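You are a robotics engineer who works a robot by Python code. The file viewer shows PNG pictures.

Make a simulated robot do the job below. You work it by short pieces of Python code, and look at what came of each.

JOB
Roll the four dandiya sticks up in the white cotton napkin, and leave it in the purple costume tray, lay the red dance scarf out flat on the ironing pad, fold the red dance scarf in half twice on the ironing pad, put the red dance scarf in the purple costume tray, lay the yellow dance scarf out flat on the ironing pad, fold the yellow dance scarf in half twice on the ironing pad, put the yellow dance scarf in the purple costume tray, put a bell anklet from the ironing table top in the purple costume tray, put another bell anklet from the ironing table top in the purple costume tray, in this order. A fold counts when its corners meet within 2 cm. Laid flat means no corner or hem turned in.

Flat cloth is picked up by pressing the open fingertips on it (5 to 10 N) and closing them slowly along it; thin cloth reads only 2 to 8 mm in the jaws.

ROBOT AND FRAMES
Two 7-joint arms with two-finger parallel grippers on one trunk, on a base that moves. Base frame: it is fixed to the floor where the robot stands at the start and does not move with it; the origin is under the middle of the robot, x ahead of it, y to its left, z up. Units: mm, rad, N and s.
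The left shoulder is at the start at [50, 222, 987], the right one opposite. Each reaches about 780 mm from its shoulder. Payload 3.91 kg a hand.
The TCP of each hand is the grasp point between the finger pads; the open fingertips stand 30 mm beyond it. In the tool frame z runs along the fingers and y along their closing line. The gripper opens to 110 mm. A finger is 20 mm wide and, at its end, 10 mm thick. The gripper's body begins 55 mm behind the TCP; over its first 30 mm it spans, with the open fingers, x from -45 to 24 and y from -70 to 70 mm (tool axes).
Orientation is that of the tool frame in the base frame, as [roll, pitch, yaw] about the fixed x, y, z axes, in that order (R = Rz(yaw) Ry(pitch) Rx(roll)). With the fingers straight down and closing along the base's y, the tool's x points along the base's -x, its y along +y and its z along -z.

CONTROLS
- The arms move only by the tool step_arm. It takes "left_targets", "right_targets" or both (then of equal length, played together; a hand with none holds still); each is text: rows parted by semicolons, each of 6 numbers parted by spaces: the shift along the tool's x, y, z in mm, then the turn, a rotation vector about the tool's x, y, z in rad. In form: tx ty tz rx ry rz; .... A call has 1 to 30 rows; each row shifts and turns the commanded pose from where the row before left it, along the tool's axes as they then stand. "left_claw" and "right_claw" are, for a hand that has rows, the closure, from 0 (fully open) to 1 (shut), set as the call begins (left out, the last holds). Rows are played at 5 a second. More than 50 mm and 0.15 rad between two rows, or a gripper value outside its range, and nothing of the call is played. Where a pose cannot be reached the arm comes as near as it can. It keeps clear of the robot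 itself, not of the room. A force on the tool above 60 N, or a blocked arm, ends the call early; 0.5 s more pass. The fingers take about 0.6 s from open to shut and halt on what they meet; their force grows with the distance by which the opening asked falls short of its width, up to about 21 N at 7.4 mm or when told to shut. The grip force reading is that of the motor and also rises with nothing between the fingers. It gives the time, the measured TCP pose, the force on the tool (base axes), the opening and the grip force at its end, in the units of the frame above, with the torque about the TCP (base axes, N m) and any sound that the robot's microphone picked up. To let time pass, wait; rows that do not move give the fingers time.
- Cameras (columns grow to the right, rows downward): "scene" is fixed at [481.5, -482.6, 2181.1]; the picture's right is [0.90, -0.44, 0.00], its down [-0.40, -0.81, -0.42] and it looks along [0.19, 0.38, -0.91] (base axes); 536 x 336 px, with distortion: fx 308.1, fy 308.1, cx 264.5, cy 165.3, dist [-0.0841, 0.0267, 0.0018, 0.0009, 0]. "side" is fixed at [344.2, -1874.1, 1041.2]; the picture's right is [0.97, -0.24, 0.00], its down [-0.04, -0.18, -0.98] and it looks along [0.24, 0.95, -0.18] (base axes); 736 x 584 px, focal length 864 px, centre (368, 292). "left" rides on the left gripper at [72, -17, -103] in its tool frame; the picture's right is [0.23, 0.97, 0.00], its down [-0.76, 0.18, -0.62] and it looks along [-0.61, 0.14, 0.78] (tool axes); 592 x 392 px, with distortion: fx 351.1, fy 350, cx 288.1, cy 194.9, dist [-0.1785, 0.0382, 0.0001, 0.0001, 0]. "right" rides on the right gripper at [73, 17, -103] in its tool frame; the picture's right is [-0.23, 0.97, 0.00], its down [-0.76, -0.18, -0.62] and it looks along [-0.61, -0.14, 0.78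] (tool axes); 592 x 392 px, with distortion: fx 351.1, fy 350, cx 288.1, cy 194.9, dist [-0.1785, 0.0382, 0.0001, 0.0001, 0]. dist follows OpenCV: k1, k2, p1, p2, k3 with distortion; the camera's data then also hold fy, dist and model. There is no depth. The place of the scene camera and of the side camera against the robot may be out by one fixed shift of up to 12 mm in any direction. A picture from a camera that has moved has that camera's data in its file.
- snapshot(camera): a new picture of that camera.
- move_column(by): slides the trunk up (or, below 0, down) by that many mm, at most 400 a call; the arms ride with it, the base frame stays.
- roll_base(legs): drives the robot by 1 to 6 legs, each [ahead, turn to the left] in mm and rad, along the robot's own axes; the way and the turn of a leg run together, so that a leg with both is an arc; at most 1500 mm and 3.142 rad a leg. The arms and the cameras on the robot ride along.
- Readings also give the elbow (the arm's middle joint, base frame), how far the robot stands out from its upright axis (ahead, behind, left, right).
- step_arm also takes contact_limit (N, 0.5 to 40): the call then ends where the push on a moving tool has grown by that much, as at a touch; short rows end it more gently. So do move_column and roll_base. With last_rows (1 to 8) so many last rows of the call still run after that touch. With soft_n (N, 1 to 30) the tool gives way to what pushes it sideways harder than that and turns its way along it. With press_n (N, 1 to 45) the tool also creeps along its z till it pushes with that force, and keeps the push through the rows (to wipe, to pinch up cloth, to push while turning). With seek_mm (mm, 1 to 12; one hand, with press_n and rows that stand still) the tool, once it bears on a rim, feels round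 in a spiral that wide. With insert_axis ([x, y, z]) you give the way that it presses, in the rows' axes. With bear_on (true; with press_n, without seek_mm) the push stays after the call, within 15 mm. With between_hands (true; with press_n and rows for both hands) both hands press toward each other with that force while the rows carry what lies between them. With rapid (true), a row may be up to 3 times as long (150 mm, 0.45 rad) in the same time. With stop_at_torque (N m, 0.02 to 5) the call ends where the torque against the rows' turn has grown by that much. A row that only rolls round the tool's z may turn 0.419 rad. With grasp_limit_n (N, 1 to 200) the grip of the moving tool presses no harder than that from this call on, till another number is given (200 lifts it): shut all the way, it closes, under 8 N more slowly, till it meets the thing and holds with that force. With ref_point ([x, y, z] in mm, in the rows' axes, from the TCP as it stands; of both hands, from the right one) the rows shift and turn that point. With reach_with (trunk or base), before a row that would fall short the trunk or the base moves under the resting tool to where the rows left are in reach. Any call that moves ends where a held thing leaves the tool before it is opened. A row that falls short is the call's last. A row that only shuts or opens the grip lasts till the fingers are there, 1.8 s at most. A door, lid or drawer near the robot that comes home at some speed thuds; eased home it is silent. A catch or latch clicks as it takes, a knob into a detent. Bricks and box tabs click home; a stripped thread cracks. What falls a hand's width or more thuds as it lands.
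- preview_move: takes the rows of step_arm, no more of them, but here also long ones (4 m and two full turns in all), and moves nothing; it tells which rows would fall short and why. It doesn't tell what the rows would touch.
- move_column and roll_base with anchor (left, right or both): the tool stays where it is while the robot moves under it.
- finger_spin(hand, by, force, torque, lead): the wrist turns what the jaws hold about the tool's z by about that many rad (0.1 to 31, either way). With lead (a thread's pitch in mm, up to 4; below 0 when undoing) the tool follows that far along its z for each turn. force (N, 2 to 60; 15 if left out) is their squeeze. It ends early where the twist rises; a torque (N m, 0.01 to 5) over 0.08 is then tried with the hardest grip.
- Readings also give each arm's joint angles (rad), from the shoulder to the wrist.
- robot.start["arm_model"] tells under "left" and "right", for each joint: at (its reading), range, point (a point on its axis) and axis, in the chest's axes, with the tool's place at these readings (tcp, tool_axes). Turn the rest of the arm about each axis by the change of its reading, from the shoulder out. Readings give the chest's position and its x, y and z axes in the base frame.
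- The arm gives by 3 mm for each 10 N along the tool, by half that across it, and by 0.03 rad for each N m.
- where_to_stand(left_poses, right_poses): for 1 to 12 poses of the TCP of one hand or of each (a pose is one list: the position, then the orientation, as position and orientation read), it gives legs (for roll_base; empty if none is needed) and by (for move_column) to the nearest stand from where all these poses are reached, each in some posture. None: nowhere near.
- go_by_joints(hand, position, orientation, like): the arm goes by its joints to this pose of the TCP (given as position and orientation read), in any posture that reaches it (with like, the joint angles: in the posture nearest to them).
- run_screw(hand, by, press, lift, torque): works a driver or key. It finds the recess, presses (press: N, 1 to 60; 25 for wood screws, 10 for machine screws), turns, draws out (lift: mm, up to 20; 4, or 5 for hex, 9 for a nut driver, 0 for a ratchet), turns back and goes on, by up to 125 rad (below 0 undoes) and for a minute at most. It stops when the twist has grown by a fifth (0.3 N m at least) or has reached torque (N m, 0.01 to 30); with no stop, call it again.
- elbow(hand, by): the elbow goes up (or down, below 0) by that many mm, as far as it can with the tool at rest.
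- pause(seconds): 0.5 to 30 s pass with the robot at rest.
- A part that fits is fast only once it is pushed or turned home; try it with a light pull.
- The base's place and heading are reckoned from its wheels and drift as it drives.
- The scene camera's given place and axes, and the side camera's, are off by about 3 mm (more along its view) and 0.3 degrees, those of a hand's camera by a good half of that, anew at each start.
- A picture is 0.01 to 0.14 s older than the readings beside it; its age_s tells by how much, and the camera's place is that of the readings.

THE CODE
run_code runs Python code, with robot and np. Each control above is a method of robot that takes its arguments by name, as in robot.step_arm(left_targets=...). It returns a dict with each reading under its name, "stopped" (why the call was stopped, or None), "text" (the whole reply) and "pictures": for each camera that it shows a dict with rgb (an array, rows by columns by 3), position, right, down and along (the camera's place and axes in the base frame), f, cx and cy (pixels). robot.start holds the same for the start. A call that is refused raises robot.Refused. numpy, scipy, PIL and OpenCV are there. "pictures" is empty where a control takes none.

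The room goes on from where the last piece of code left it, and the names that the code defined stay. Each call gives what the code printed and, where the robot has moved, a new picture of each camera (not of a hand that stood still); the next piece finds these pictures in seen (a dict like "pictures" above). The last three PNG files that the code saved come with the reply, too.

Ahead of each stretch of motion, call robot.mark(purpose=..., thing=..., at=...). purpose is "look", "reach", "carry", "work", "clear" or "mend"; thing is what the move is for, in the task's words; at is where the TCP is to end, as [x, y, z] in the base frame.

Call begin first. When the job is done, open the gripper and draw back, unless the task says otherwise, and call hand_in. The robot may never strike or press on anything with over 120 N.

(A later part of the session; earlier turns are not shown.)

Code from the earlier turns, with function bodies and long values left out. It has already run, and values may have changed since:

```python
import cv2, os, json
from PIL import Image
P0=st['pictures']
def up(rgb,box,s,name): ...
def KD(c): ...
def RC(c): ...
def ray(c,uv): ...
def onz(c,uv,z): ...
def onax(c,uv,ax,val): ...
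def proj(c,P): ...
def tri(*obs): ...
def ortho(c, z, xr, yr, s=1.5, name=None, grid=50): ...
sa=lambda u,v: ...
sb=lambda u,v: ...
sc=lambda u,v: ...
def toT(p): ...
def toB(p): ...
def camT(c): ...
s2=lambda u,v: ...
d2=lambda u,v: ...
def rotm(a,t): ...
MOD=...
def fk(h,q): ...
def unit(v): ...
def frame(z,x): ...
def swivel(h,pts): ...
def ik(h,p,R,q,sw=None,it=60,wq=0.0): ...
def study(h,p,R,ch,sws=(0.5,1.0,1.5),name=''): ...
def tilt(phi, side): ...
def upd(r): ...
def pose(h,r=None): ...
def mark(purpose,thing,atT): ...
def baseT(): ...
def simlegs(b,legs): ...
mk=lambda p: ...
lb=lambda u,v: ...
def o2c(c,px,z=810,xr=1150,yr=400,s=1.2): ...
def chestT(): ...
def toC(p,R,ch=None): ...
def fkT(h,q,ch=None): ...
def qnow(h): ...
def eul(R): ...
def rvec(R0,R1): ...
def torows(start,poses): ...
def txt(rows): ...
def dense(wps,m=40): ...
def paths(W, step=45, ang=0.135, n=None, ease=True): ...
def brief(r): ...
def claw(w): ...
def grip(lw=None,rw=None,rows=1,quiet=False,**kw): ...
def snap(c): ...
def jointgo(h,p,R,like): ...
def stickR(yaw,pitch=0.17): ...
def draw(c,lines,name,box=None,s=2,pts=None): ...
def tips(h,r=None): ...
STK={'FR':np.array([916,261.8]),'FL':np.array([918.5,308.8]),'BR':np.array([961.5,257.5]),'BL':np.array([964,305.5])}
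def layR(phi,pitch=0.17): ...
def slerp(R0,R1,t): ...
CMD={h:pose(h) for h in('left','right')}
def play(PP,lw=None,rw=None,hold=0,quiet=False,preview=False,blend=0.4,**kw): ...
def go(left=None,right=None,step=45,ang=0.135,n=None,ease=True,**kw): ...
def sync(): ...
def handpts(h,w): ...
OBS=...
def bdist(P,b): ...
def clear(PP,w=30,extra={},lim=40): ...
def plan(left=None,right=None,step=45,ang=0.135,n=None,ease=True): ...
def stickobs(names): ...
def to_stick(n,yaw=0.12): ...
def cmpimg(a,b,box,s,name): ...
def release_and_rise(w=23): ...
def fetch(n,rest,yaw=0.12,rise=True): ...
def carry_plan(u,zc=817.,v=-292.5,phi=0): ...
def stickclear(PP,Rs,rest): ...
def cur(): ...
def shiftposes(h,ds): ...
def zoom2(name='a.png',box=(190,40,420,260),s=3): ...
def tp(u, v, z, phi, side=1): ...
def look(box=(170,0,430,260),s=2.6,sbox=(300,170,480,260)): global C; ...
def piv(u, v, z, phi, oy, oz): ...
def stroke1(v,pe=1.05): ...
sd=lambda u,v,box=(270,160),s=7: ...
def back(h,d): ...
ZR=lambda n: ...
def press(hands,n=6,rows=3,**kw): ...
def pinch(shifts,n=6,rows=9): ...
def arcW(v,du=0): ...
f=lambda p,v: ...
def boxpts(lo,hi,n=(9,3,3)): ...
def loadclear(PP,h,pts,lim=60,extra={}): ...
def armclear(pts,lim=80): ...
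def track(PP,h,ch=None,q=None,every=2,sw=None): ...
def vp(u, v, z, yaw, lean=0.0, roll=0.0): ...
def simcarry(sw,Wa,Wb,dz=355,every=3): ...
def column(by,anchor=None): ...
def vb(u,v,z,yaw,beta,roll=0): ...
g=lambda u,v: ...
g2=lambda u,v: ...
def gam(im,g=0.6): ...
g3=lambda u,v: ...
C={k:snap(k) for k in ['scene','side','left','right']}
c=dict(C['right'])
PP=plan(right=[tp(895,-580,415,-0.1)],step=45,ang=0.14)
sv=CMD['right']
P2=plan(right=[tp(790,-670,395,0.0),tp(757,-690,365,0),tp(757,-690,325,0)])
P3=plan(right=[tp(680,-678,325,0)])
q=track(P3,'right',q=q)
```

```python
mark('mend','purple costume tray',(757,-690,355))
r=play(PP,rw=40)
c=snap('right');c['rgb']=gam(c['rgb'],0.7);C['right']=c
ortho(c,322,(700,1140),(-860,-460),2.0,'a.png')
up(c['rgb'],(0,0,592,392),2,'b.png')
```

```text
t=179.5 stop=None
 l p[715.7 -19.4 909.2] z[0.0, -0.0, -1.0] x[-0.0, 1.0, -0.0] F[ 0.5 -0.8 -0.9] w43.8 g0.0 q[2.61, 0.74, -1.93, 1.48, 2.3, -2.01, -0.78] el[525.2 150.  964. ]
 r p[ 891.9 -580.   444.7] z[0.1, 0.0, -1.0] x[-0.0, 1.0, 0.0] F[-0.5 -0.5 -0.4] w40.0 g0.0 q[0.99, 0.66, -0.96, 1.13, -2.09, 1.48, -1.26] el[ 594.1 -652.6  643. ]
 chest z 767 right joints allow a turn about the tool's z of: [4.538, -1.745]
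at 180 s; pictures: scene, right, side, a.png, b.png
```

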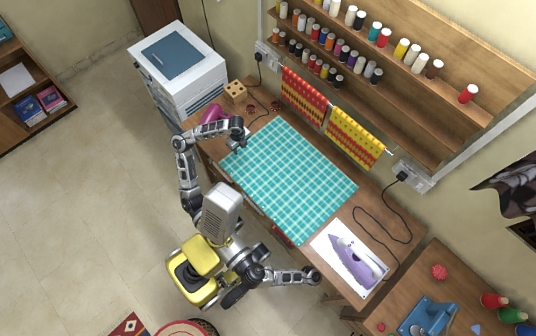

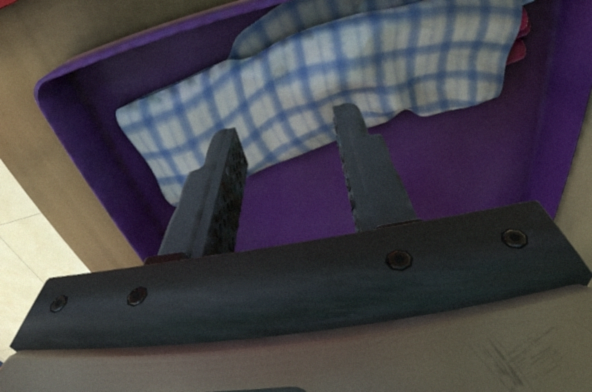

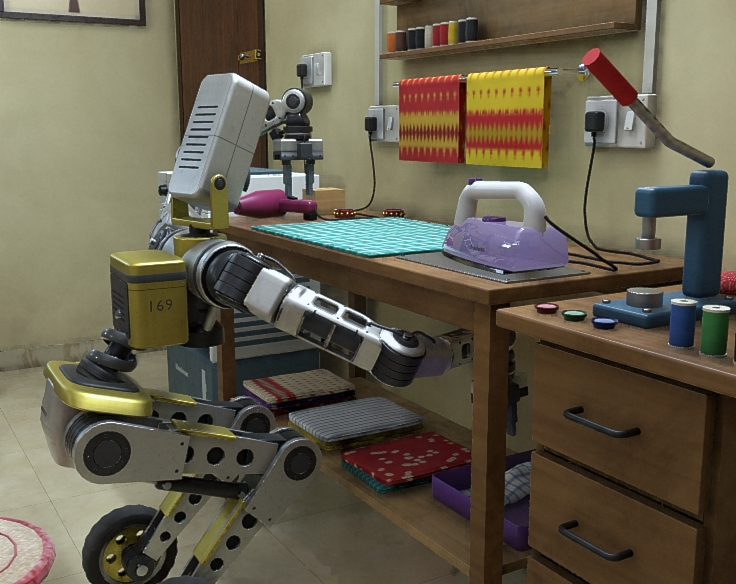

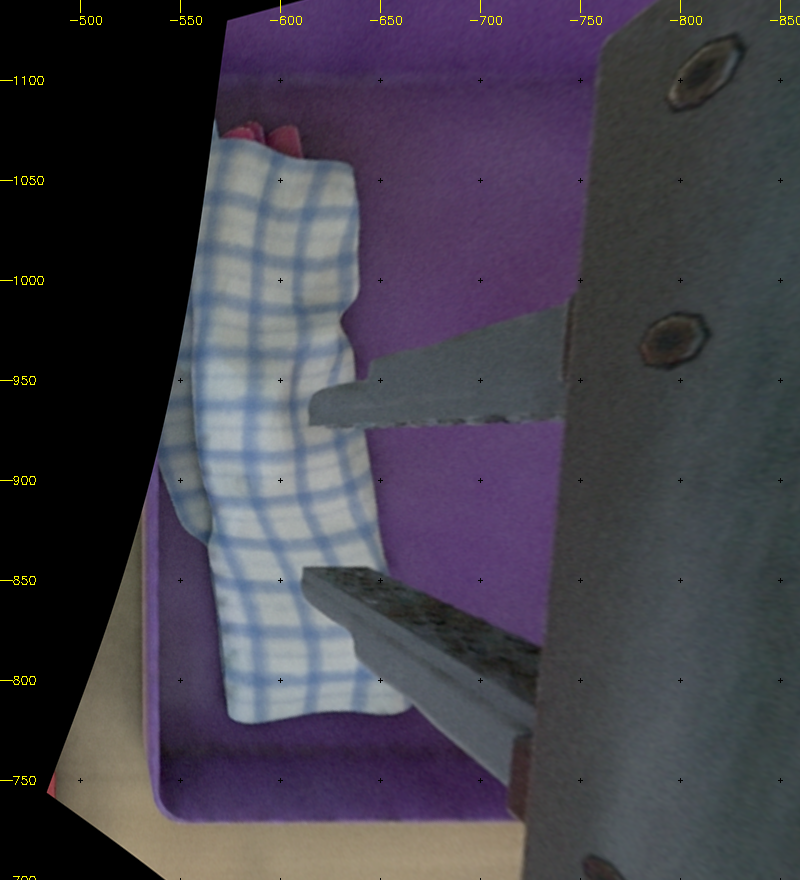

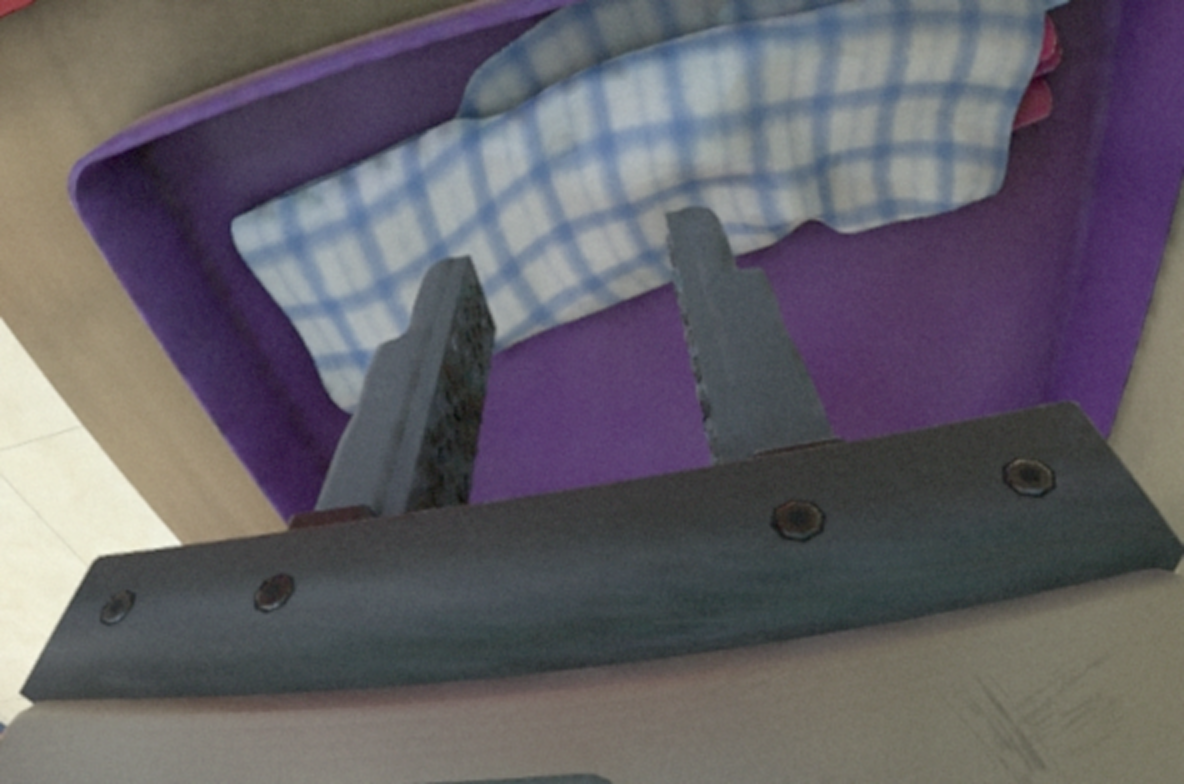

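```python
c=C['right']
im=gam(c['rgb'],0.7)
up(im,(430,0,592,140),7,'a.png')
for z in (305,312,320,330): print(z,onz(c,(1061/2,45/2),z),onz(c,(1052/2,105/2),z),onz(c,(1003/2,185/2),z),onz(c,(232/2,225/2),z))
print([onz(c,np.array(uv)/2,345) for uv in [(72,185),(150,325),(265,515),(300,70),(470,5)]])
print([onz(c,np.array(uv)/2,300) for uv in [(150,155),(250,290),(340,420),(1100,100),(1050,390)]])
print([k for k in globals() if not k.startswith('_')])
```

```text
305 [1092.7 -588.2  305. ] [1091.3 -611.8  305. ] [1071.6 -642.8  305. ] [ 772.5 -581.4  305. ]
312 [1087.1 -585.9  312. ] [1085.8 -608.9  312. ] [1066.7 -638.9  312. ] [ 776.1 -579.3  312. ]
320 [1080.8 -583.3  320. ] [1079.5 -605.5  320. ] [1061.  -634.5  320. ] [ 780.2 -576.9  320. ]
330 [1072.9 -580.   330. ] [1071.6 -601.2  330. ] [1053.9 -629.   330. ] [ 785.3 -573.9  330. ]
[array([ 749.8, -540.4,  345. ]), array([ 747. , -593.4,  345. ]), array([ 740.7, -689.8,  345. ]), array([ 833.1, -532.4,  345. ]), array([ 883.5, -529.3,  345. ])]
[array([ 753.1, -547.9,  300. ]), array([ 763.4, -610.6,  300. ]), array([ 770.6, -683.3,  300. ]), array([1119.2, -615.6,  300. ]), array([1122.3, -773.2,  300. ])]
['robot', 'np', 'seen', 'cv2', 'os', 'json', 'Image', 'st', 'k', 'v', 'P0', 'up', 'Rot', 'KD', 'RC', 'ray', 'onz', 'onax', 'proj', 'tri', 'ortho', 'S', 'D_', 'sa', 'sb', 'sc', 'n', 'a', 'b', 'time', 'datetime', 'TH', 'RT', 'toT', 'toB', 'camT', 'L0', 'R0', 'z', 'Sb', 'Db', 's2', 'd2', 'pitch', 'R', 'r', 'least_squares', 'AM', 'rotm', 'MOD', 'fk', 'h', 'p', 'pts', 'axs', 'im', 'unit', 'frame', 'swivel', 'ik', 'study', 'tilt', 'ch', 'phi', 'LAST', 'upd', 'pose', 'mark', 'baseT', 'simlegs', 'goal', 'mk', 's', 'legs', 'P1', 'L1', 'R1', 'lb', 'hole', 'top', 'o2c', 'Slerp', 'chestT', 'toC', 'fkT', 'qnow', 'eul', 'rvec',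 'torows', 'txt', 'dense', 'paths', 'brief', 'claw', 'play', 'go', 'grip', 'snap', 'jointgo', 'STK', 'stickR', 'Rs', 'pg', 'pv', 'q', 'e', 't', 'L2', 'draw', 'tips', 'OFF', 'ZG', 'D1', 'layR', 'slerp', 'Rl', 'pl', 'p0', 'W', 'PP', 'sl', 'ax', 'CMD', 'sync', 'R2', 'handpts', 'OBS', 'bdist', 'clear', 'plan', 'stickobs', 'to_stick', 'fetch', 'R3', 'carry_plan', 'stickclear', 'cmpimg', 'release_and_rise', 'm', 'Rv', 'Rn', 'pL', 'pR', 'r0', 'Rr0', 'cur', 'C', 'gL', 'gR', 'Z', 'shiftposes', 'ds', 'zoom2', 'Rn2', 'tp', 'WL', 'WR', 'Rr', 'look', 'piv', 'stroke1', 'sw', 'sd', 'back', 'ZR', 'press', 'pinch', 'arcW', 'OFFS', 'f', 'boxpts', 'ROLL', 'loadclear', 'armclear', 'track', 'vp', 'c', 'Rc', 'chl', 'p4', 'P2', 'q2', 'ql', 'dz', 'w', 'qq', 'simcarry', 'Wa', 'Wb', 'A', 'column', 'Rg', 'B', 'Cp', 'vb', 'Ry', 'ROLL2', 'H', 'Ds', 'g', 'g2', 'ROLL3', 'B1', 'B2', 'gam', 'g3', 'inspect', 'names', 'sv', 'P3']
at 180 s; pictures: a.png
```

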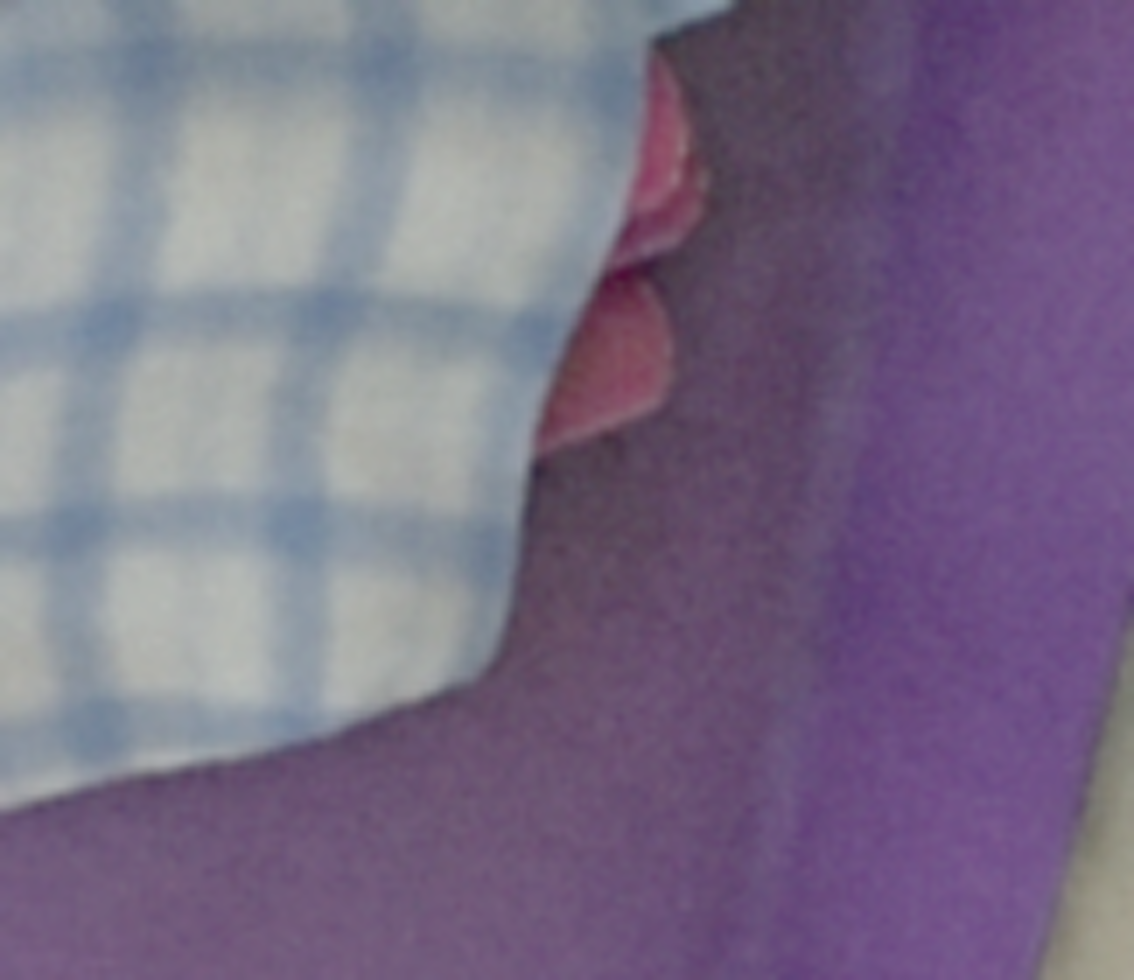

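```python
print(STK if not isinstance(STK,np.ndarray) else STK.shape)
mark('mend','purple costume tray',(749,-697,354))
P2=plan(right=[tp(800,-665,398,0.0),tp(750,-697,368,0),tp(749,-697,356,0)])
r=play(P2,rw=40)
c=snap('right');c['rgb']=gam(c['rgb'],0.7);C['right']=c
draw(c,[((749,-600,345),(749,-790,345))],'a.png',s=2)
```

```text
{'FR': array([916. , 261.8]), 'FL': array([918.5, 308.8]), 'BR': array([961.5, 257.5]), 'BL': array([964. , 305.5])}
t=181.1 stop=None
 l p[715.7 -19.3 909.2] z[0.0, -0.0, -1.0] x[-0.0, 1.0, -0.0] F[ 0.3 -0.6 -0.9] w43.8 g0.1 q[2.61, 0.74, -1.93, 1.48, 2.3, -2.01, -0.78] el[525.2 150.  964. ]
 r p[ 748.7 -697.   385.8] z[0.0, -0.0, -1.0] x[-0.0, 1.0, -0.0] F[-1.5 -0.7  0.2] w40.0 g0.0 q[0.63, 1.12, -0.92, 1.46, -1.92, 1.3, -1.34] el[ 475.  -741.4  658. ]
 chest z 767 right joints allow a turn about the tool's z of: [4.887, -1.571]
at 181 s; pictures: scene, right, side, a.png
```

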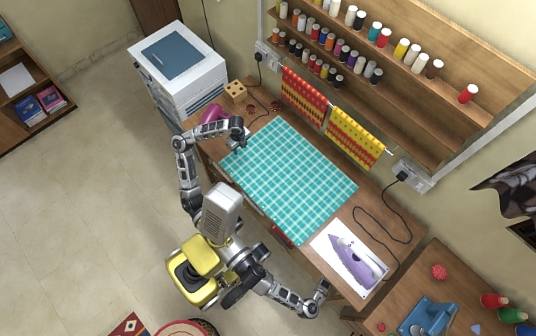

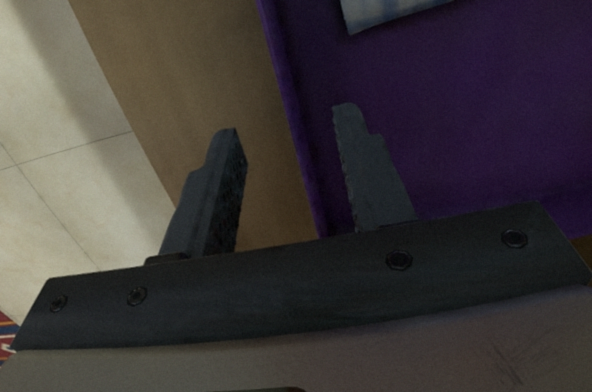

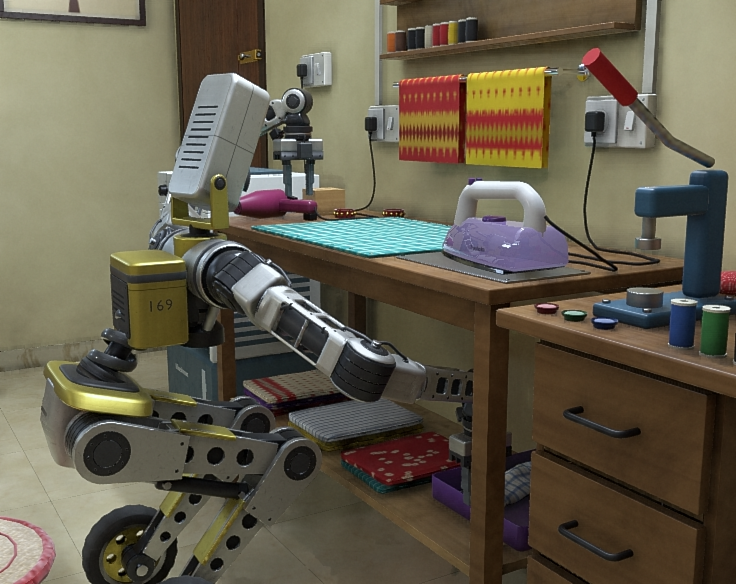

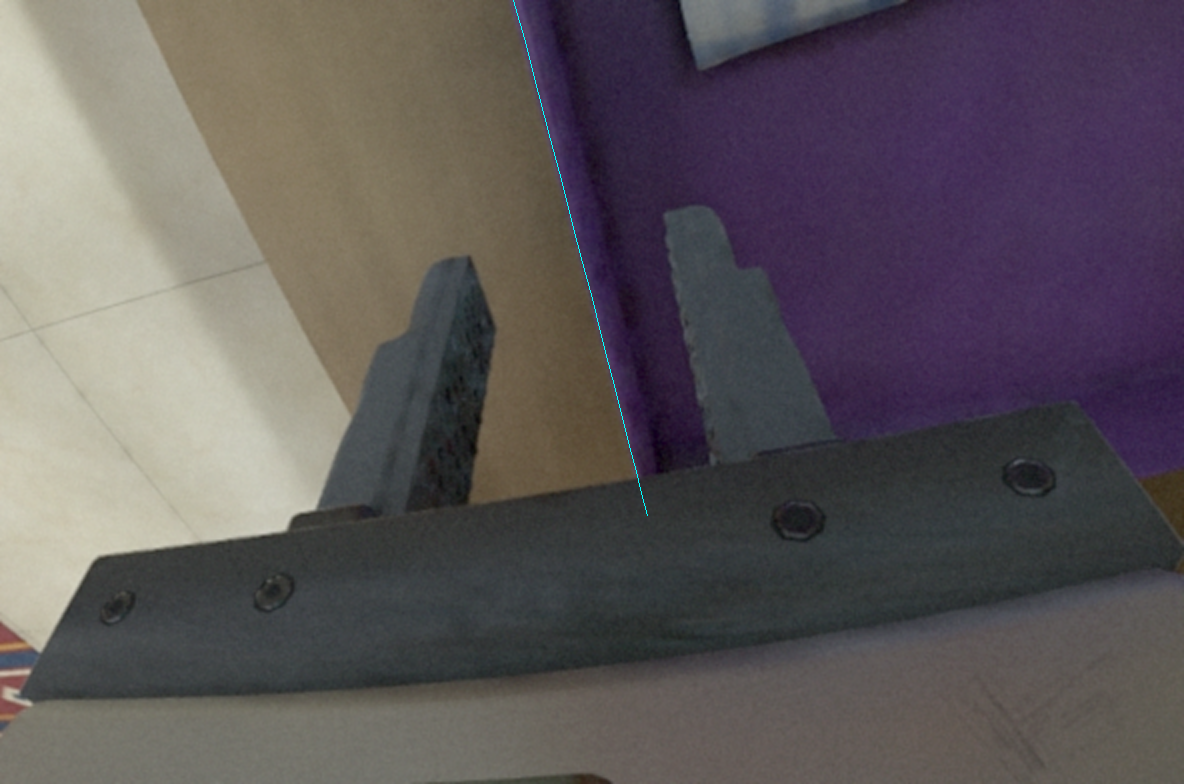

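```python
r=go(right=[tp(751,-697,324,0)],step=25,rw=40,quiet=True)
r=grip(rw=0)
mark('mend','purple costume tray',(679,-687,354))
r=go(right=[tp(679,-687,324.5,0)],step=14)
S0=camT(P0['side']) if 'side' in P0 else None
sd=snap('side');cmpimg(gam(P0['side']['rgb']),gam(sd['rgb']),(380,420,550,584),3.4,'a.png')
```

```text
t=182.5 stop=None
 l p[715.7 -19.4 909.2] z[0.0, -0.0, -1.0] x[-0.0, 1.0, -0.0] F[ 0.3 -0.3 -0.8] w43.8 g0.1 q[2.61, 0.74, -1.93, 1.48, 2.3, -2.01, -0.78] el[525.2 150.  964. ]
 r p[ 750.8 -697.1  353.9] z[-0.0, 0.0, -1.0] x[-0.0, 1.0, 0.0] F[-2.9 -0.8 -0.3] w2.8 g21.4 q[0.61, 1.06, -0.94, 1.36, -1.94, 1.25, -1.38] el[ 481.9 -732.   643. ]
 chest z 767 right joints allow a turn about the tool's z of: [4.887, -1.571]
t=184.6 stop=None
 l p[715.7 -19.5 909.2] z[0.0, -0.0, -1.0] x[-0.0, 1.0, -0.0] F[ 0.4 -0.3 -0.8] w43.8 g0.0 q[2.61, 0.74, -1.93, 1.48, 2.3, -2.01, -0.78] el[525.2 150.  964. ]
 r p[ 679.3 -687.6  354.1] z[0.0, 0.0, -1.0] x[0.0, 1.0, 0.0] F[-1.6  0.5 -1. ] w2.8 g21.0 q[0.43, 1.27, -0.96, 1.66, -1.92, 1.11, -1.22] el[ 433.5 -758.3  678. ]
 chest z 767 right joints allow a turn about the tool's z of: [4.887, -1.745]
at 185 s; pictures: scene, right, side, a.png
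```

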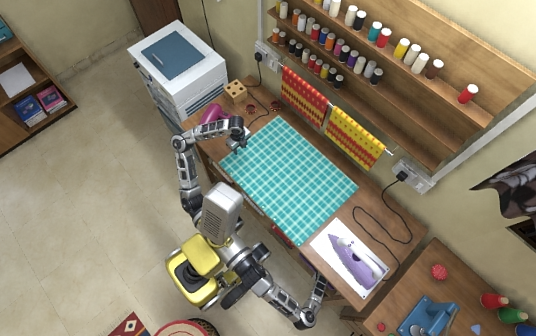

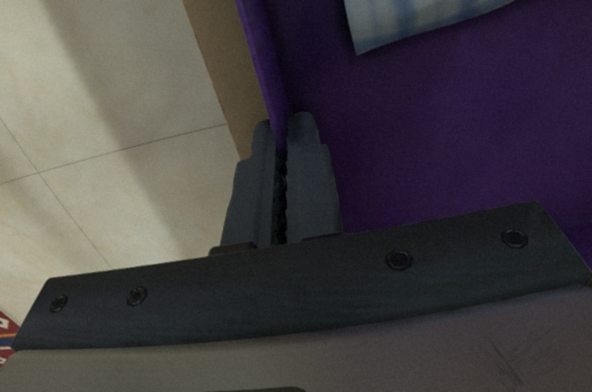

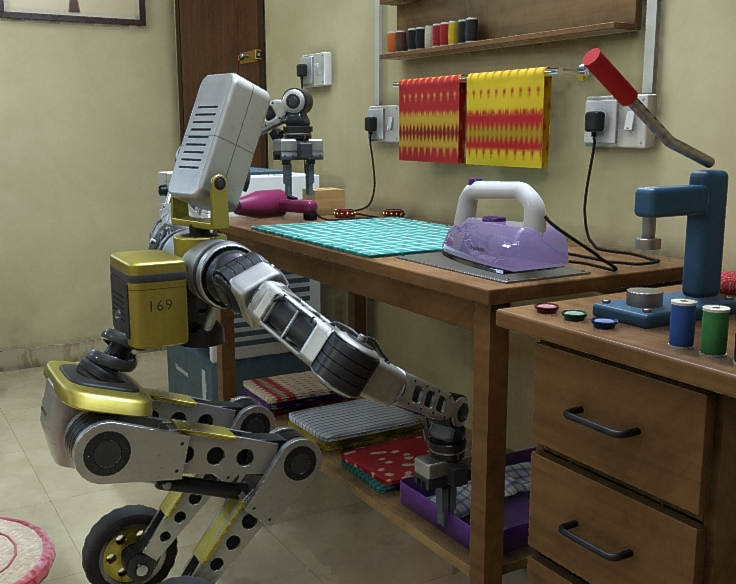

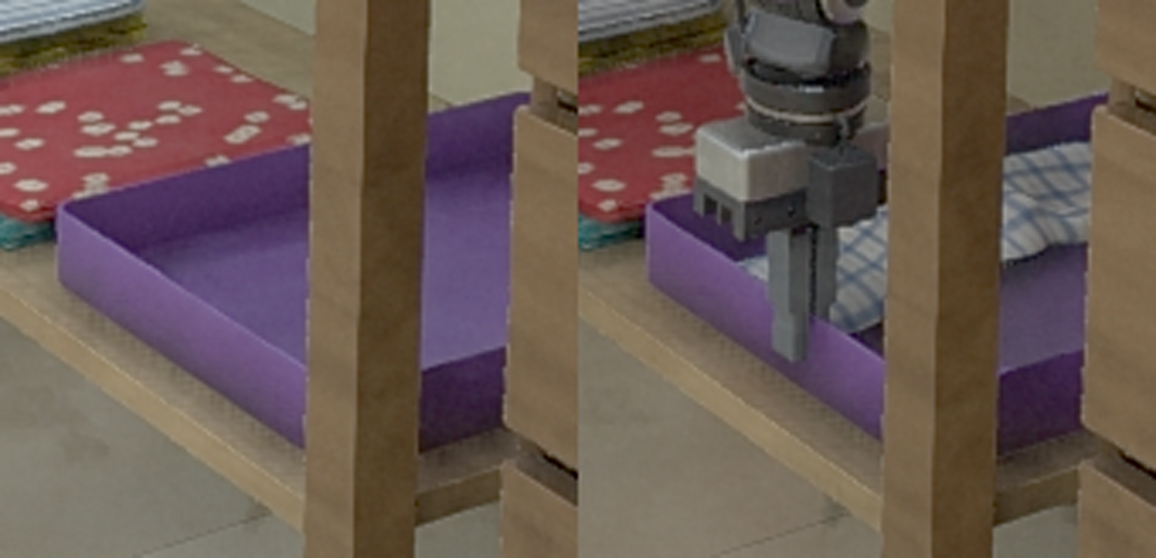

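```python
OBS['tray']=((677,-803,300),(1042,-520,347))
def Rye(psi,el,side=1):
    return frame([np.cos(el)*np.cos(psi),np.cos(el)*np.sin(psi),np.sin(el)],[-side*np.sin(psi),side*np.cos(psi),0])
def ye(u,v,z,psi,el,side=1):
    R=Rye(psi,el,side);return (np.array([u,v,z],float)-R[:,2]*30,R)
c,Rc=chestT();print(c,Rc.round(3))
for h in('left','right'):
    _,_,w=fkT(h,qnow(h));print(h,w[1],w[3],w[5],np.linalg.norm(w[3]-w[1]),np.linalg.norm(w[5]-w[3]),np.linalg.norm(pose(h)[0]-w[5]))
for z in(1500,1650,1800,1900):
    p,R=ye(700,-33,z,0,0.3)
    try:
        r=robot.where_to_stand(left_poses=[[float(x) for x in toB(p)]+list(eul(R))]);print(z,r['text'])
    except Exception as e: print(z,e)
print(robot.start['text'][:1500])
```

```text
[ 342.  -254.6  767. ] [[ 1.  0.  0.]
 [-0.  1. -0.]
 [-0.  0.  1.]]
left [397.2 -33.7 767. ] [524.9 150.1 964.2] [ 715.7  -19.3 1099.2] 298.296883479821 288.6520285633561 189.99623389207812
right [ 386.7 -477.9  767. ] [ 433.3 -758.7  677.9] [ 679.3 -688.3  544.1] 298.25769320695395 288.7289566470864 190.04191141737854
1500 legs: []
by: 300.0
1650 legs: []
by: 400.0
1800 legs: None
by: None
1900 legs: None
by: None
time: 0.0
left_position: [369.5, 423.9, 1132.0]
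left_orientation: [3.138, 0.0, 3.14]
left_force: [0.0, 0.0, 0.0]
left_moment: [0.0, 0.0, 0.0]
left_width: 110.0
left_grip_force: 0.0
left_joint angles: [-0.134, 2.466, 0.278, 1.21, 2.41, -1.887, -0.024]
left_elbow: [101.0, 404.0, 1218.0]
right_position: [340.8, 15.8, 1184.2]
right_orientation: [-3.14, 0.002, 3.142]
right_force: [0.0, 0.0, 0.0]
right_moment: [0.0, 0.0, 0.0]
right_width: 110.0
right_grip_force: 0.0
right_joint angles: [2.827, -0.113, -2.272, 0.948, -0.18, 1.899, -2.337]
right_elbow: [153.0, -173.0, 1263.0]
trunk travel left (down, up): [-229.0, 253.0]
robot x, y, heading: [2.3, 1.5, 0.006]
stands out: [410.0, 290.0, 490.0, 290.0]
chest position: [0.0, 0.0, 987.4]
chest axes: [[1.0, 0.0, 0.0], [0.0, 1.0, 0.0], [0.0, 0.0, 1.0]]
at 185 s; pictures: scene, side
```

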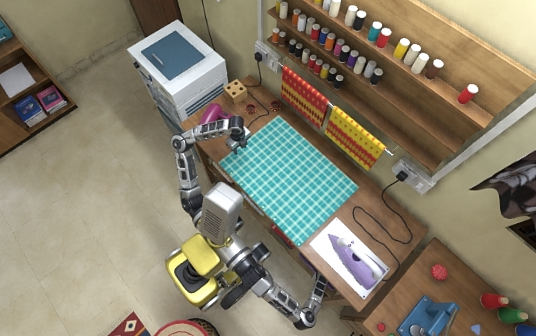

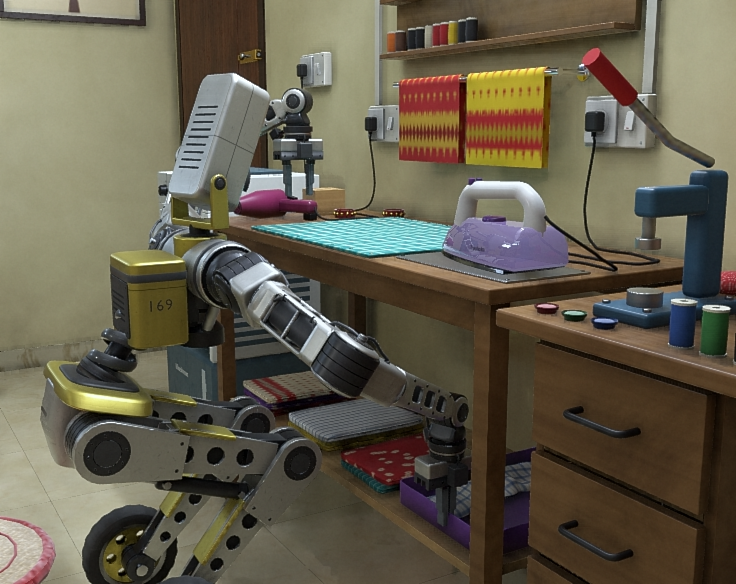

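```python
def chz(z):
    c,Rc=chestT();return (np.array([c[0],c[1],z]),Rc)
def seq(W,step=45,ang=0.135,n=None,ease=True): return paths(W,step,ang,n,ease)
W1=[CMD['right'],tp(679,-688,372,0),tp(620,-700,400,0.05),tp(520,-715,450,0.1)]
A=seq({'right':W1});q=track(A,'right');clear(A,30)
print('--- trunk up to 1050')
dz=1050-767
p,R=A['right'][-1];st=(p+[0,0,dz],R)
W2=[st,ye(560,-640,850,0.1,-1.2),ye(700,-420,900,0.3,-0.6),ye(880,-260,925,0.3,0.2),ye(985,-225,930,0.3,0.47)]
B=seq({'right':W2});qR=track(B,'right',ch=chz(1050),q=q);clear(B,30)
print('--- left anchored')
ql=qnow('left')
for z in np.linspace(767,1050,12):
    ql,e,_=ik('left',*toC(*CMD['left'],chz(z)),ql,it=30)
print(ql.round(2),fkT('left',ql,chz(1050))[2][3])
WL=[CMD['left'],ye(800,0,900,0,-0.9),ye(900,15,920,0,0.0),ye(985,22,930,0,0.47)]
Bl=seq({'left':WL});qL=track(Bl,'left',ch=chz(1050),q=ql);clear(Bl,30)
```

```text
0 [ 679.  -687.7  383.2] [0.45, 1.33, -0.93, 1.74, -1.89, 1.16, -1.2] e0 sw1.72 el [ 428.3 -764.2  694.3] {'legR': 50, 'apron': 57}
2 [ 617.2 -700.7  432.2] [0.38, 1.62, -0.94, 1.96, -1.73, 1.09, -1.19] e0 sw1.95 el [ 391.  -776.2  770. ] {'table': 57, 'legR': 52, 'apron': 31}
4 [ 538.7 -712.6  471.9] [0.35, 1.97, -1.07, 2.17, -1.59, 0.88, -1.27] e0 sw2.28 el [ 355.3 -758.5  863.3] {'table': 55, 'legR': 66, 'apron': 42}
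5 [ 523.  -715.   479.9] [0.36, 2.03, -1.11, 2.21, -1.56, 0.85, -1.31] e0 sw2.33 el [ 347.8 -751.4  879.5] {'table': 59, 'legR': 72, 'apron': 50}
right 6 rows, near: {'tray': (6, 0), 'apron': (37, 4)}
--- trunk up to 1050
0 [ 527.7 -701.9  783.3] [0.4, 2.12, -1.12, 2.29, -1.56, 0.78, -1.3] e0 sw2.34 el [ 334.1 -740.6 1181.2] {}
2 [ 542.  -661.4  846.3] [0.58, 2.35, -1.14, 2.51, -1.51, 0.61, -1.35] e2 sw2.30 el [ 280.9 -699.3 1219.6] {}
3 [ 549.2 -641.2  877.8] [0.69, 2.47, -1.13, 2.51, -1.43, 0.56, -1.43] e69 sw2.24 el [ 247.  -674.5 1225.6] {}
4 [ 571.3 -604.   884.7] [0.68, 2.45, -1.06, 2.51, -1.57, 0.47, -1.22] e140 sw2.22 el [ 252.  -677.2 1226.4] {}
5 [ 593.4 -566.7  891.5] [0.68, 2.41, -0.98, 2.51, -1.81, 0.44, -0.92] e206 sw2.18 el [ 258.  -686.3 1220.2] {}
6 [ 615.6 -529.4  898.3] [0.75, 2.27, -0.94, 2.51, -2.08, 0.54, -0.63] e260 sw2.06 el [ 267.3 -712.6 1190.1] {}
7 [ 637.8 -492.2  905.1] [0.79, 2.03, -0.93, 2.51, -2.32, 0.74, -0.41] e288 sw1.90 el [ 304.1 -749.4 1141.8] {}
8 [ 659.9 -454.9  911.9] [0.76, 1.67, -0.9, 2.51, -2.53, 1.03, -0.33] e270 sw1.69 el [ 380.  -775.6 1067.4] {}
9 [ 683.8 -420.5  917. ] [0.75, 1.28, -0.96, 2.51, -2.73, 1.28, -0.37] e209 sw1.43 el [ 457.2 -760.   983.6] {'iron': 66}
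10 [ 712.7 -394.4  917.4] [0.78, 1.05, -1.09, 2.51, -2.86, 1.34, -0.36] e141 sw1.30 el [ 502.3 -729.8  939.7] {'iron': 56}
11 [ 741.6 -368.3  917.7] [0.9, 0.92, -1.29, 2.51, -2.86, 1.34, -0.27] e176 sw1.28 el [ 537.9 -707.   933.2] {'iron': 48}
12 [ 770.5 -342.2  918.1] [1.06, 0.83, -1.5, 2.51, -2.86, 1.36, -0.14] e259 sw1.34 el [ 570.6 -688.1  945.3] {'iron': 36}
13 [ 799.4 -316.1  918.4] [1.7, 0.55, -2.19, 2.4, -2.86, 1.53, 0.46] e293 sw1.92 el [ 644.8 -625.7 1071.5] {'table': 79, 'iron': 73, 'ironh': 48}
14 [ 828.3 -290.   918.8] [2.17, -0.32, -2.57, 2.12, -2.86, 1.64, 1.46] e123 sw2.81 el [ 629.  -381.1 1194.3] {'table': 58}
15 [ 859.5 -266.2  918.9] [2.07, -0.35, -2.57, 1.92, -2.86, 1.66, 1.44] e138 sw2.76 el [ 639.3 -371.  1167.1] {'table': 39, 'apron': 77}
16 [ 901.2 -252.3  917.8] [1.95, -0.35, -2.57, 1.69, -2.86, 1.63, 1.41] e162 sw2.70 el [ 651.1 -371.4 1137.7] {'table': 25, 'apron': 66}
17 [ 942.8 -238.4  916.8] [1.81, -0.36, -2.57, 1.41, -2.86, 1.57, 1.39] e184 sw2.62 el [ 660.5 -370.4 1099.1] {'table': 10, 'apron': 69}
18 [ 959.4 -232.9  916.4] [1.74, -0.36, -2.57, 1.27, -2.86, 1.54, 1.38] e193 sw2.59 el [ 662.8 -369.3 1079.7] {'table': 2, 'apron': 76}
right 19 rows, near: {'table': (-18, 18), 'iron': (20, 5)}
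--- left anchored
[ 2.3  1.  -2.2  2.1  1.9 -1.4 -0.6] [ 542.9  206.6 1150.2]
0 [723.7 -17.2 911.7] [2.28, 1.04, -2.21, 2.14, 1.78, -1.34, -0.56] e0 sw1.87 el [ 536.9  210.8 1148.5] {}
2 [748.6  -9.7 916.8] [2.31, 1.11, -2.23, 2.23, 1.52, -1.23, -0.47] e0 sw1.83 el [ 520.3  222.9 1139.4] {}
4 [773.6  -2.3 921.9] [2.3, 1.18, -2.26, 2.31, 1.2, -1.14, -0.36] e0 sw1.80 el [ 507.1  233.3 1125.3] {}
6 [798.6   2.9 922.8] [2.22, 1.23, -2.3, 2.35, 0.79, -1.05, -0.18] e0 sw1.80 el [ 502.   239.4 1108.6] {}
8 [823.6   7.2 921.8] [2.08, 1.24, -2.31, 2.35, 0.32, -1.01, 0.06] e0 sw1.82 el [ 506.7  240.6 1092. ] {}
10 [848.7  11.4 920.8] [1.89, 1.21, -2.29, 2.27, -0.16, -1.04, 0.33] e0 sw1.87 el [ 522.1  236.  1075.7] {}
12 [877.1  15.6 919.7] [1.72, 1.11, -2.27, 2.11, -0.55, -1.15, 0.59] e0 sw1.95 el [ 549.2  222.9 1058.6] {'table': 50}
14 [924.8  19.3 917.8] [1.56, 0.94, -2.22, 1.79, -0.81, -1.28, 0.83] e0 sw2.02 el [ 590.9  192.8 1036.7] {'table': 0, 'dryer': 65, 'dryerh': 41, 'apron': 70}
16 [958.3  22.  916.4] [1.46, 0.8, -2.19, 1.52, -0.93, -1.37, 0.99] e0 sw2.07 el [ 618.4  163.5 1015.4] {'table': -33, 'dryer': 60, 'dryerh': 14}
left 17 rows, near: {'dryerh': (-4, 14), 'table': (-18, 16)}
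at 185 s; pictures: none, as the robot has not moved
```

```python
CH=chz(1050)
preR=ye(960,-235,945,0.3,0.27);preL=ye(960,22,945,0,0.27)
qR0,e,_=ik('right',*toC(*preR,CH),[1.5,0.8,-2.0,1.5,-0.9,-1.0,2.0],sw=1.7,it=200);print(qR0.round(2),e)
qR0b,e,_=ik('right',*toC(*preR,CH),[1.5,0.8,-2.0,1.5,-0.9,-1.0,-2.0],sw=1.7,it=200);print(qR0b.round(2),e)
qR0c,e,_=ik('right',*toC(*ye(960,-235,945,0.3,0.27,-1),CH),[1.5,0.8,-2.0,1.5,-0.9,-1.0,1.0],sw=1.7,it=200);print(qR0c.round(2),e)
qL0,e,_=ik('left',*toC(*preL,CH),[1.5,0.8,-2.0,1.5,-0.9,-1.0,1.0],sw=2.05,it=200);print(qL0.round(2),e)
def scarfpath(side):
    WL=[preL,ye(1036,22,960,0,0.36),ye(1036,22,988,0,0.5),ye(900,22,1080,0,0.2),ye(790,22,1270,0,-0.1),ye(700,0,1270,0.6,-0.5),ye(672,-30,1235,1.2,-0.7),ye(672,-240,1020,1.45,-1.1),ye(672,-445,822,1.57,-1.35)]
    WR=[preR,ye(1036,-210,960,0.3,0.36,side),ye(1036,-210,988,0.3,0.5,side),ye(900,-210,1080,0.3,0.2,side),ye(790,-210,1270,0.3,-0.0,side),ye(860,-160,1270,0.7,-0.0,side),ye(904,-30,1235,1.05,0.0,side),ye(904,-240,1020,1.25,-0.6,side),ye(904,-445,822,1.45,-1.15,side)]
    WR[0]=ye(960,-235,945,0.3,0.27,side)
    return seq({'left':WL,'right':WR})
for side,q0 in((1,qR0b),(-1,qR0c)):
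    S_=scarfpath(side);print('side',side);track(S_,'right',CH,q0,every=3)
track(S_,'left',CH,qL0,every=3);clear(S_,24)
```

```text
[ 1.4  0.3 -1.9  1.6 -0.7 -1.2  3. ] 199.58727824665718
[ 1.4  0.3 -1.9  1.6 -0.7 -1.2 -2.6] 0.005889332454143073
[ 1.4  0.3 -1.9  1.6 -0.7 -1.2  0.5] 0.004063542675978969
[ 1.7  0.9 -2.3  1.8 -0.7 -1.2  0.8] 0.005084029771140923
side 1
0 [ 959.3 -234.7  941.4] [1.38, 0.23, -1.86, 1.41, -0.71, -1.11, -2.55] e0 sw1.71 el [ 673.  -533.4  987.7] {'table': 22, 'iron': 38, 'ironh': 27}
3 [ 984.5 -218.   992.6] [1.41, 0.13, -1.81, 1.23, -0.81, -1.08, -2.47] e0 sw1.70 el [ 679.1 -505.   997.7] {'table': 48, 'iron': 60, 'ironh': 51}
6 [ 877.4 -218.7 1070.1] [1.6, 0.32, -1.66, 1.89, -0.25, -1.28, -2.98] e0 sw1.64 el [ 673.4 -559.9 1055.8] {'ironh': 37}
9 [ 810.9 -218.8 1182.1] [2.08, 0.33, -1.63, 2.05, 0.36, -1.37, -3.0] e0 sw1.93 el [ 636.3 -562.3 1189.7] {}
12 [ 770.9 -213.9 1270. ] [2.57, 0.34, -1.74, 1.95, 0.88, -1.09, -3.0] e0 sw2.32 el [ 543.  -562.9 1289.3] {}
15 [ 812.8 -192.  1270. ] [2.53, 0.35, -1.86, 1.82, 0.78, -0.7, -3.0] e0 sw2.27 el [ 554.4 -566.  1280.4] {}
18 [ 850.8 -146.8 1260.8] [2.4, 0.26, -1.89, 1.59, 0.66, -0.37, -3.0] e0 sw2.21 el [ 588.1 -540.3 1260.9] {}
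21 [ 883.5  -69.3 1238.8] [2.23, 0.03, -1.89, 1.21, 0.57, -0.04, -3.0] e0 sw2.19 el [ 626.5 -473.  1227.2] {}
24 [ 891.8 -134.4 1160.1] [2.29, 0.15, -2.16, 1.33, 0.57, 0.25, -2.96] e0 sw2.34 el [ 616.  -511.  1237.7] {}
27 [ 895.  -229.1 1069.7] [2.33, 0.25, -2.42, 1.41, 0.45, 0.54, -2.95] e0 sw2.47 el [ 607.8 -543.1 1239.2] {}
30 [ 898.1 -322.1  980.1] [2.25, 0.32, -2.57, 1.37, 0.18, 0.74, -2.96] e0 sw2.50 el [ 617.3 -567.3 1216.7] {}
33 [ 901.1 -414.2  891. ] [2.08, 0.42, -2.57, 1.25, -0.2, 0.89, -2.94] e0 sw2.45 el [ 633.2 -594.  1171.2] {'ironh': 77}
35 [ 902.5 -457.2  849.4] [1.99, 0.44, -2.57, 1.17, -0.34, 0.95, -2.96] e0 sw2.44 el [ 640.9 -600.  1147. ] {'ironh': 48}
side -1
0 [ 959.3 -234.7  941.4] [1.38, 0.23, -1.86, 1.41, -0.71, -1.11, 0.6] e0 sw1.71 el [ 673.  -533.5  987.7] {'table': 22, 'iron': 38, 'ironh': 27}
3 [ 984.5 -218.   992.6] [1.41, 0.13, -1.81, 1.23, -0.81, -1.08, 0.68] e0 sw1.70 el [ 679.  -505.1  997.7] {'table': 48, 'iron': 60, 'ironh': 51}
6 [ 877.4 -218.7 1070.1] [1.6, 0.32, -1.66, 1.89, -0.25, -1.28, 0.16] e0 sw1.64 el [ 673.3 -560.  1055.8] {'ironh': 37}
9 [ 810.9 -218.8 1182.1] [1.86, 0.32, -1.42, 2.05, 0.27, -1.44, -0.07] e0 sw1.68 el [ 660.7 -560.2 1134.2] {}
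12 [ 770.9 -213.9 1270. ] [2.04, 0.29, -1.2, 1.95, 0.65, -1.46, -0.25] e0 sw1.69 el [ 641.1 -551.5 1187.2] {}
15 [ 812.8 -192.  1270. ] [1.93, 0.32, -1.19, 1.82, 0.68, -1.1, -0.41] e0 sw1.54 el [ 651.5 -561.3 1158.8] {}
18 [ 850.8 -146.8 1260.8] [1.86, 0.25, -1.21, 1.59, 0.8, -0.75, -0.62] e0 sw1.47 el [ 664.1 -539.2 1140.7] {}
21 [ 883.5  -69.3 1238.8] [1.86, 0.04, -1.33, 1.21, 1.2, -0.39, -1.04] e0 sw1.53 el [ 670.8 -477.9 1140.5] {}
24 [ 891.8 -134.4 1160.1] [1.76, 0.24, -1.33, 1.33, 1.71, -0.54, -1.6] e0 sw1.46 el [ 672.7 -537.  1110.5] {}
27 [ 895.  -229.1 1069.7] [1.64, 0.45, -1.31, 1.41, 1.9, -0.84, -1.93] e0 sw1.38 el [ 659.3 -596.3 1075.2] {'ironh': 50}
30 [ 898.1 -322.1  980.1] [1.57, 0.59, -1.36, 1.37, 1.96, -1.09, -2.2] e0 sw1.40 el [ 641.9 -632.2 1053.4] {'ironh': 30}
33 [ 901.1 -414.2  891. ] [1.51, 0.65, -1.45, 1.25, 1.91, -1.27, -2.46] e0 sw1.48 el [ 630.6 -649.1 1037.2] {'ironh': 3}
35 [ 902.5 -457.2  849.4] [1.48, 0.66, -1.5, 1.17, 1.86, -1.32, -2.58] e0 sw1.52 el [ 629.  -650.6 1029.2] {'iron': 70, 'ironh': -13}
0 [958.   22.  941.4] [1.66, 0.88, -2.26, 1.7, -0.74, -1.22, 0.88] e0 sw2.07 el [ 605.   180.3 1054.8] {'table': 22, 'dryerh': 34}
3 [983.3  22.  992.6] [1.69, 0.83, -2.22, 1.58, -0.79, -1.22, 0.93] e0 sw2.05 el [ 615.4  169.4 1063.1] {'table': 48, 'dryerh': 46}
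6 [ 876.1   22.  1070.1] [2.1, 1.22, -2.25, 2.21, -0.37, -1.04, 0.42] e0 sw1.81 el [ 511.2  237.6 1098.9] {}
9 [ 809.7   22.  1183.7] [2.61, 1.35, -2.13, 2.35, 0.55, -1.01, -0.19] e0 sw1.56 el [ 455.2  251.3 1116.5] {}
12 [ 749.8   17.3 1274.4] [2.91, 1.18, -1.97, 2.19, 1.21, -1.3, -0.45] e0 sw1.51 el [ 441.   233.  1176.3] {}
15 [ 704.5   -3.  1280.7] [2.97, 0.88, -1.9, 2.06, 1.48, -1.73, -0.22] e0 sw1.99 el [ 444.3  181.7 1251. ] {}
18 [ 674.4  -24.5 1276.5] [2.97, 0.62, -1.92, 1.89, 1.71, -2.01, 0.03] e2 sw2.34 el [ 451.7  122.6 1298.2] {}
19 [ 671.4  -32.1 1270.2] [2.97, 0.53, -2.0, 1.83, 1.8, -2.01, 0.14] e21 sw2.43 el [ 454.7  100.5 1310.2] {}
20 [ 668.3  -39.8 1263.9] [2.97, 0.45, -2.07, 1.78, 1.9, -2.01, 0.23] e35 sw2.51 el [ 457.3   78.  1320. ] {}
21 [ 665.3  -47.4 1257.6] [2.97, 0.37, -2.15, 1.72, 2.0, -2.01, 0.31] e45 sw2.59 el [ 459.5   55.4 1327.8] {}
22 [ 664.2  -66.3 1239. ] [2.97, 0.29, -2.18, 1.7, 2.11, -2.01, 0.42] e32 sw2.67 el [ 460.5   35.2 1333.3] {}
24 [ 666.2 -127.8 1175.9] [2.91, 0.16, -2.15, 1.71, 2.31, -1.93, 0.69] e0 sw2.76 el [ 477.7   -3.3 1335.6] {}
27 [ 669.3 -220.  1081.1] [2.73, -0.05, -2.13, 1.65, 2.49, -1.69, 0.99] e0 sw2.78 el [ 524.4  -67.6 1317.7] {}
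30 [ 670.9 -313.5  987.5] [2.54, -0.29, -2.13, 1.5, 2.56, -1.47, 1.17] e0 sw2.76 el [ 562.8 -139.9 1274.2] {}
32 [ 671.4 -376.3  925.6] [2.28, -0.4, -2.06, 1.32, 2.41, -1.44, 1.34] e12 sw2.55 el [ 603.4 -171.2 1216. ] {}
33 [ 671.6 -407.6  894.6] [2.03, -0.4, -1.94, 1.2, 2.17, -1.52, 1.46] e33 sw2.26 el [ 635.9 -173.  1162.4] {}
34 [ 671.9 -439.   863.7] [1.78, -0.4, -1.8, 1.07, 1.89, -1.61, 1.53] e73 sw1.94 el [ 655.5 -174.1 1100.6] {}
35 [ 672.  -451.6  851.3] [1.64, -0.4, -1.7, 1.01, 1.71, -1.68, 1.54] e93 sw1.74 el [ 659.7 -174.6 1066.2] {}
left 36 rows, near: {'table': (11, 35), 'dryerh': (14, 0), 'iron': (31, 35)}
right 36 rows, near: {'table': (8, 35)}
hands apart 107.0
at 185 s; pictures: none, as the robot has not moved
```

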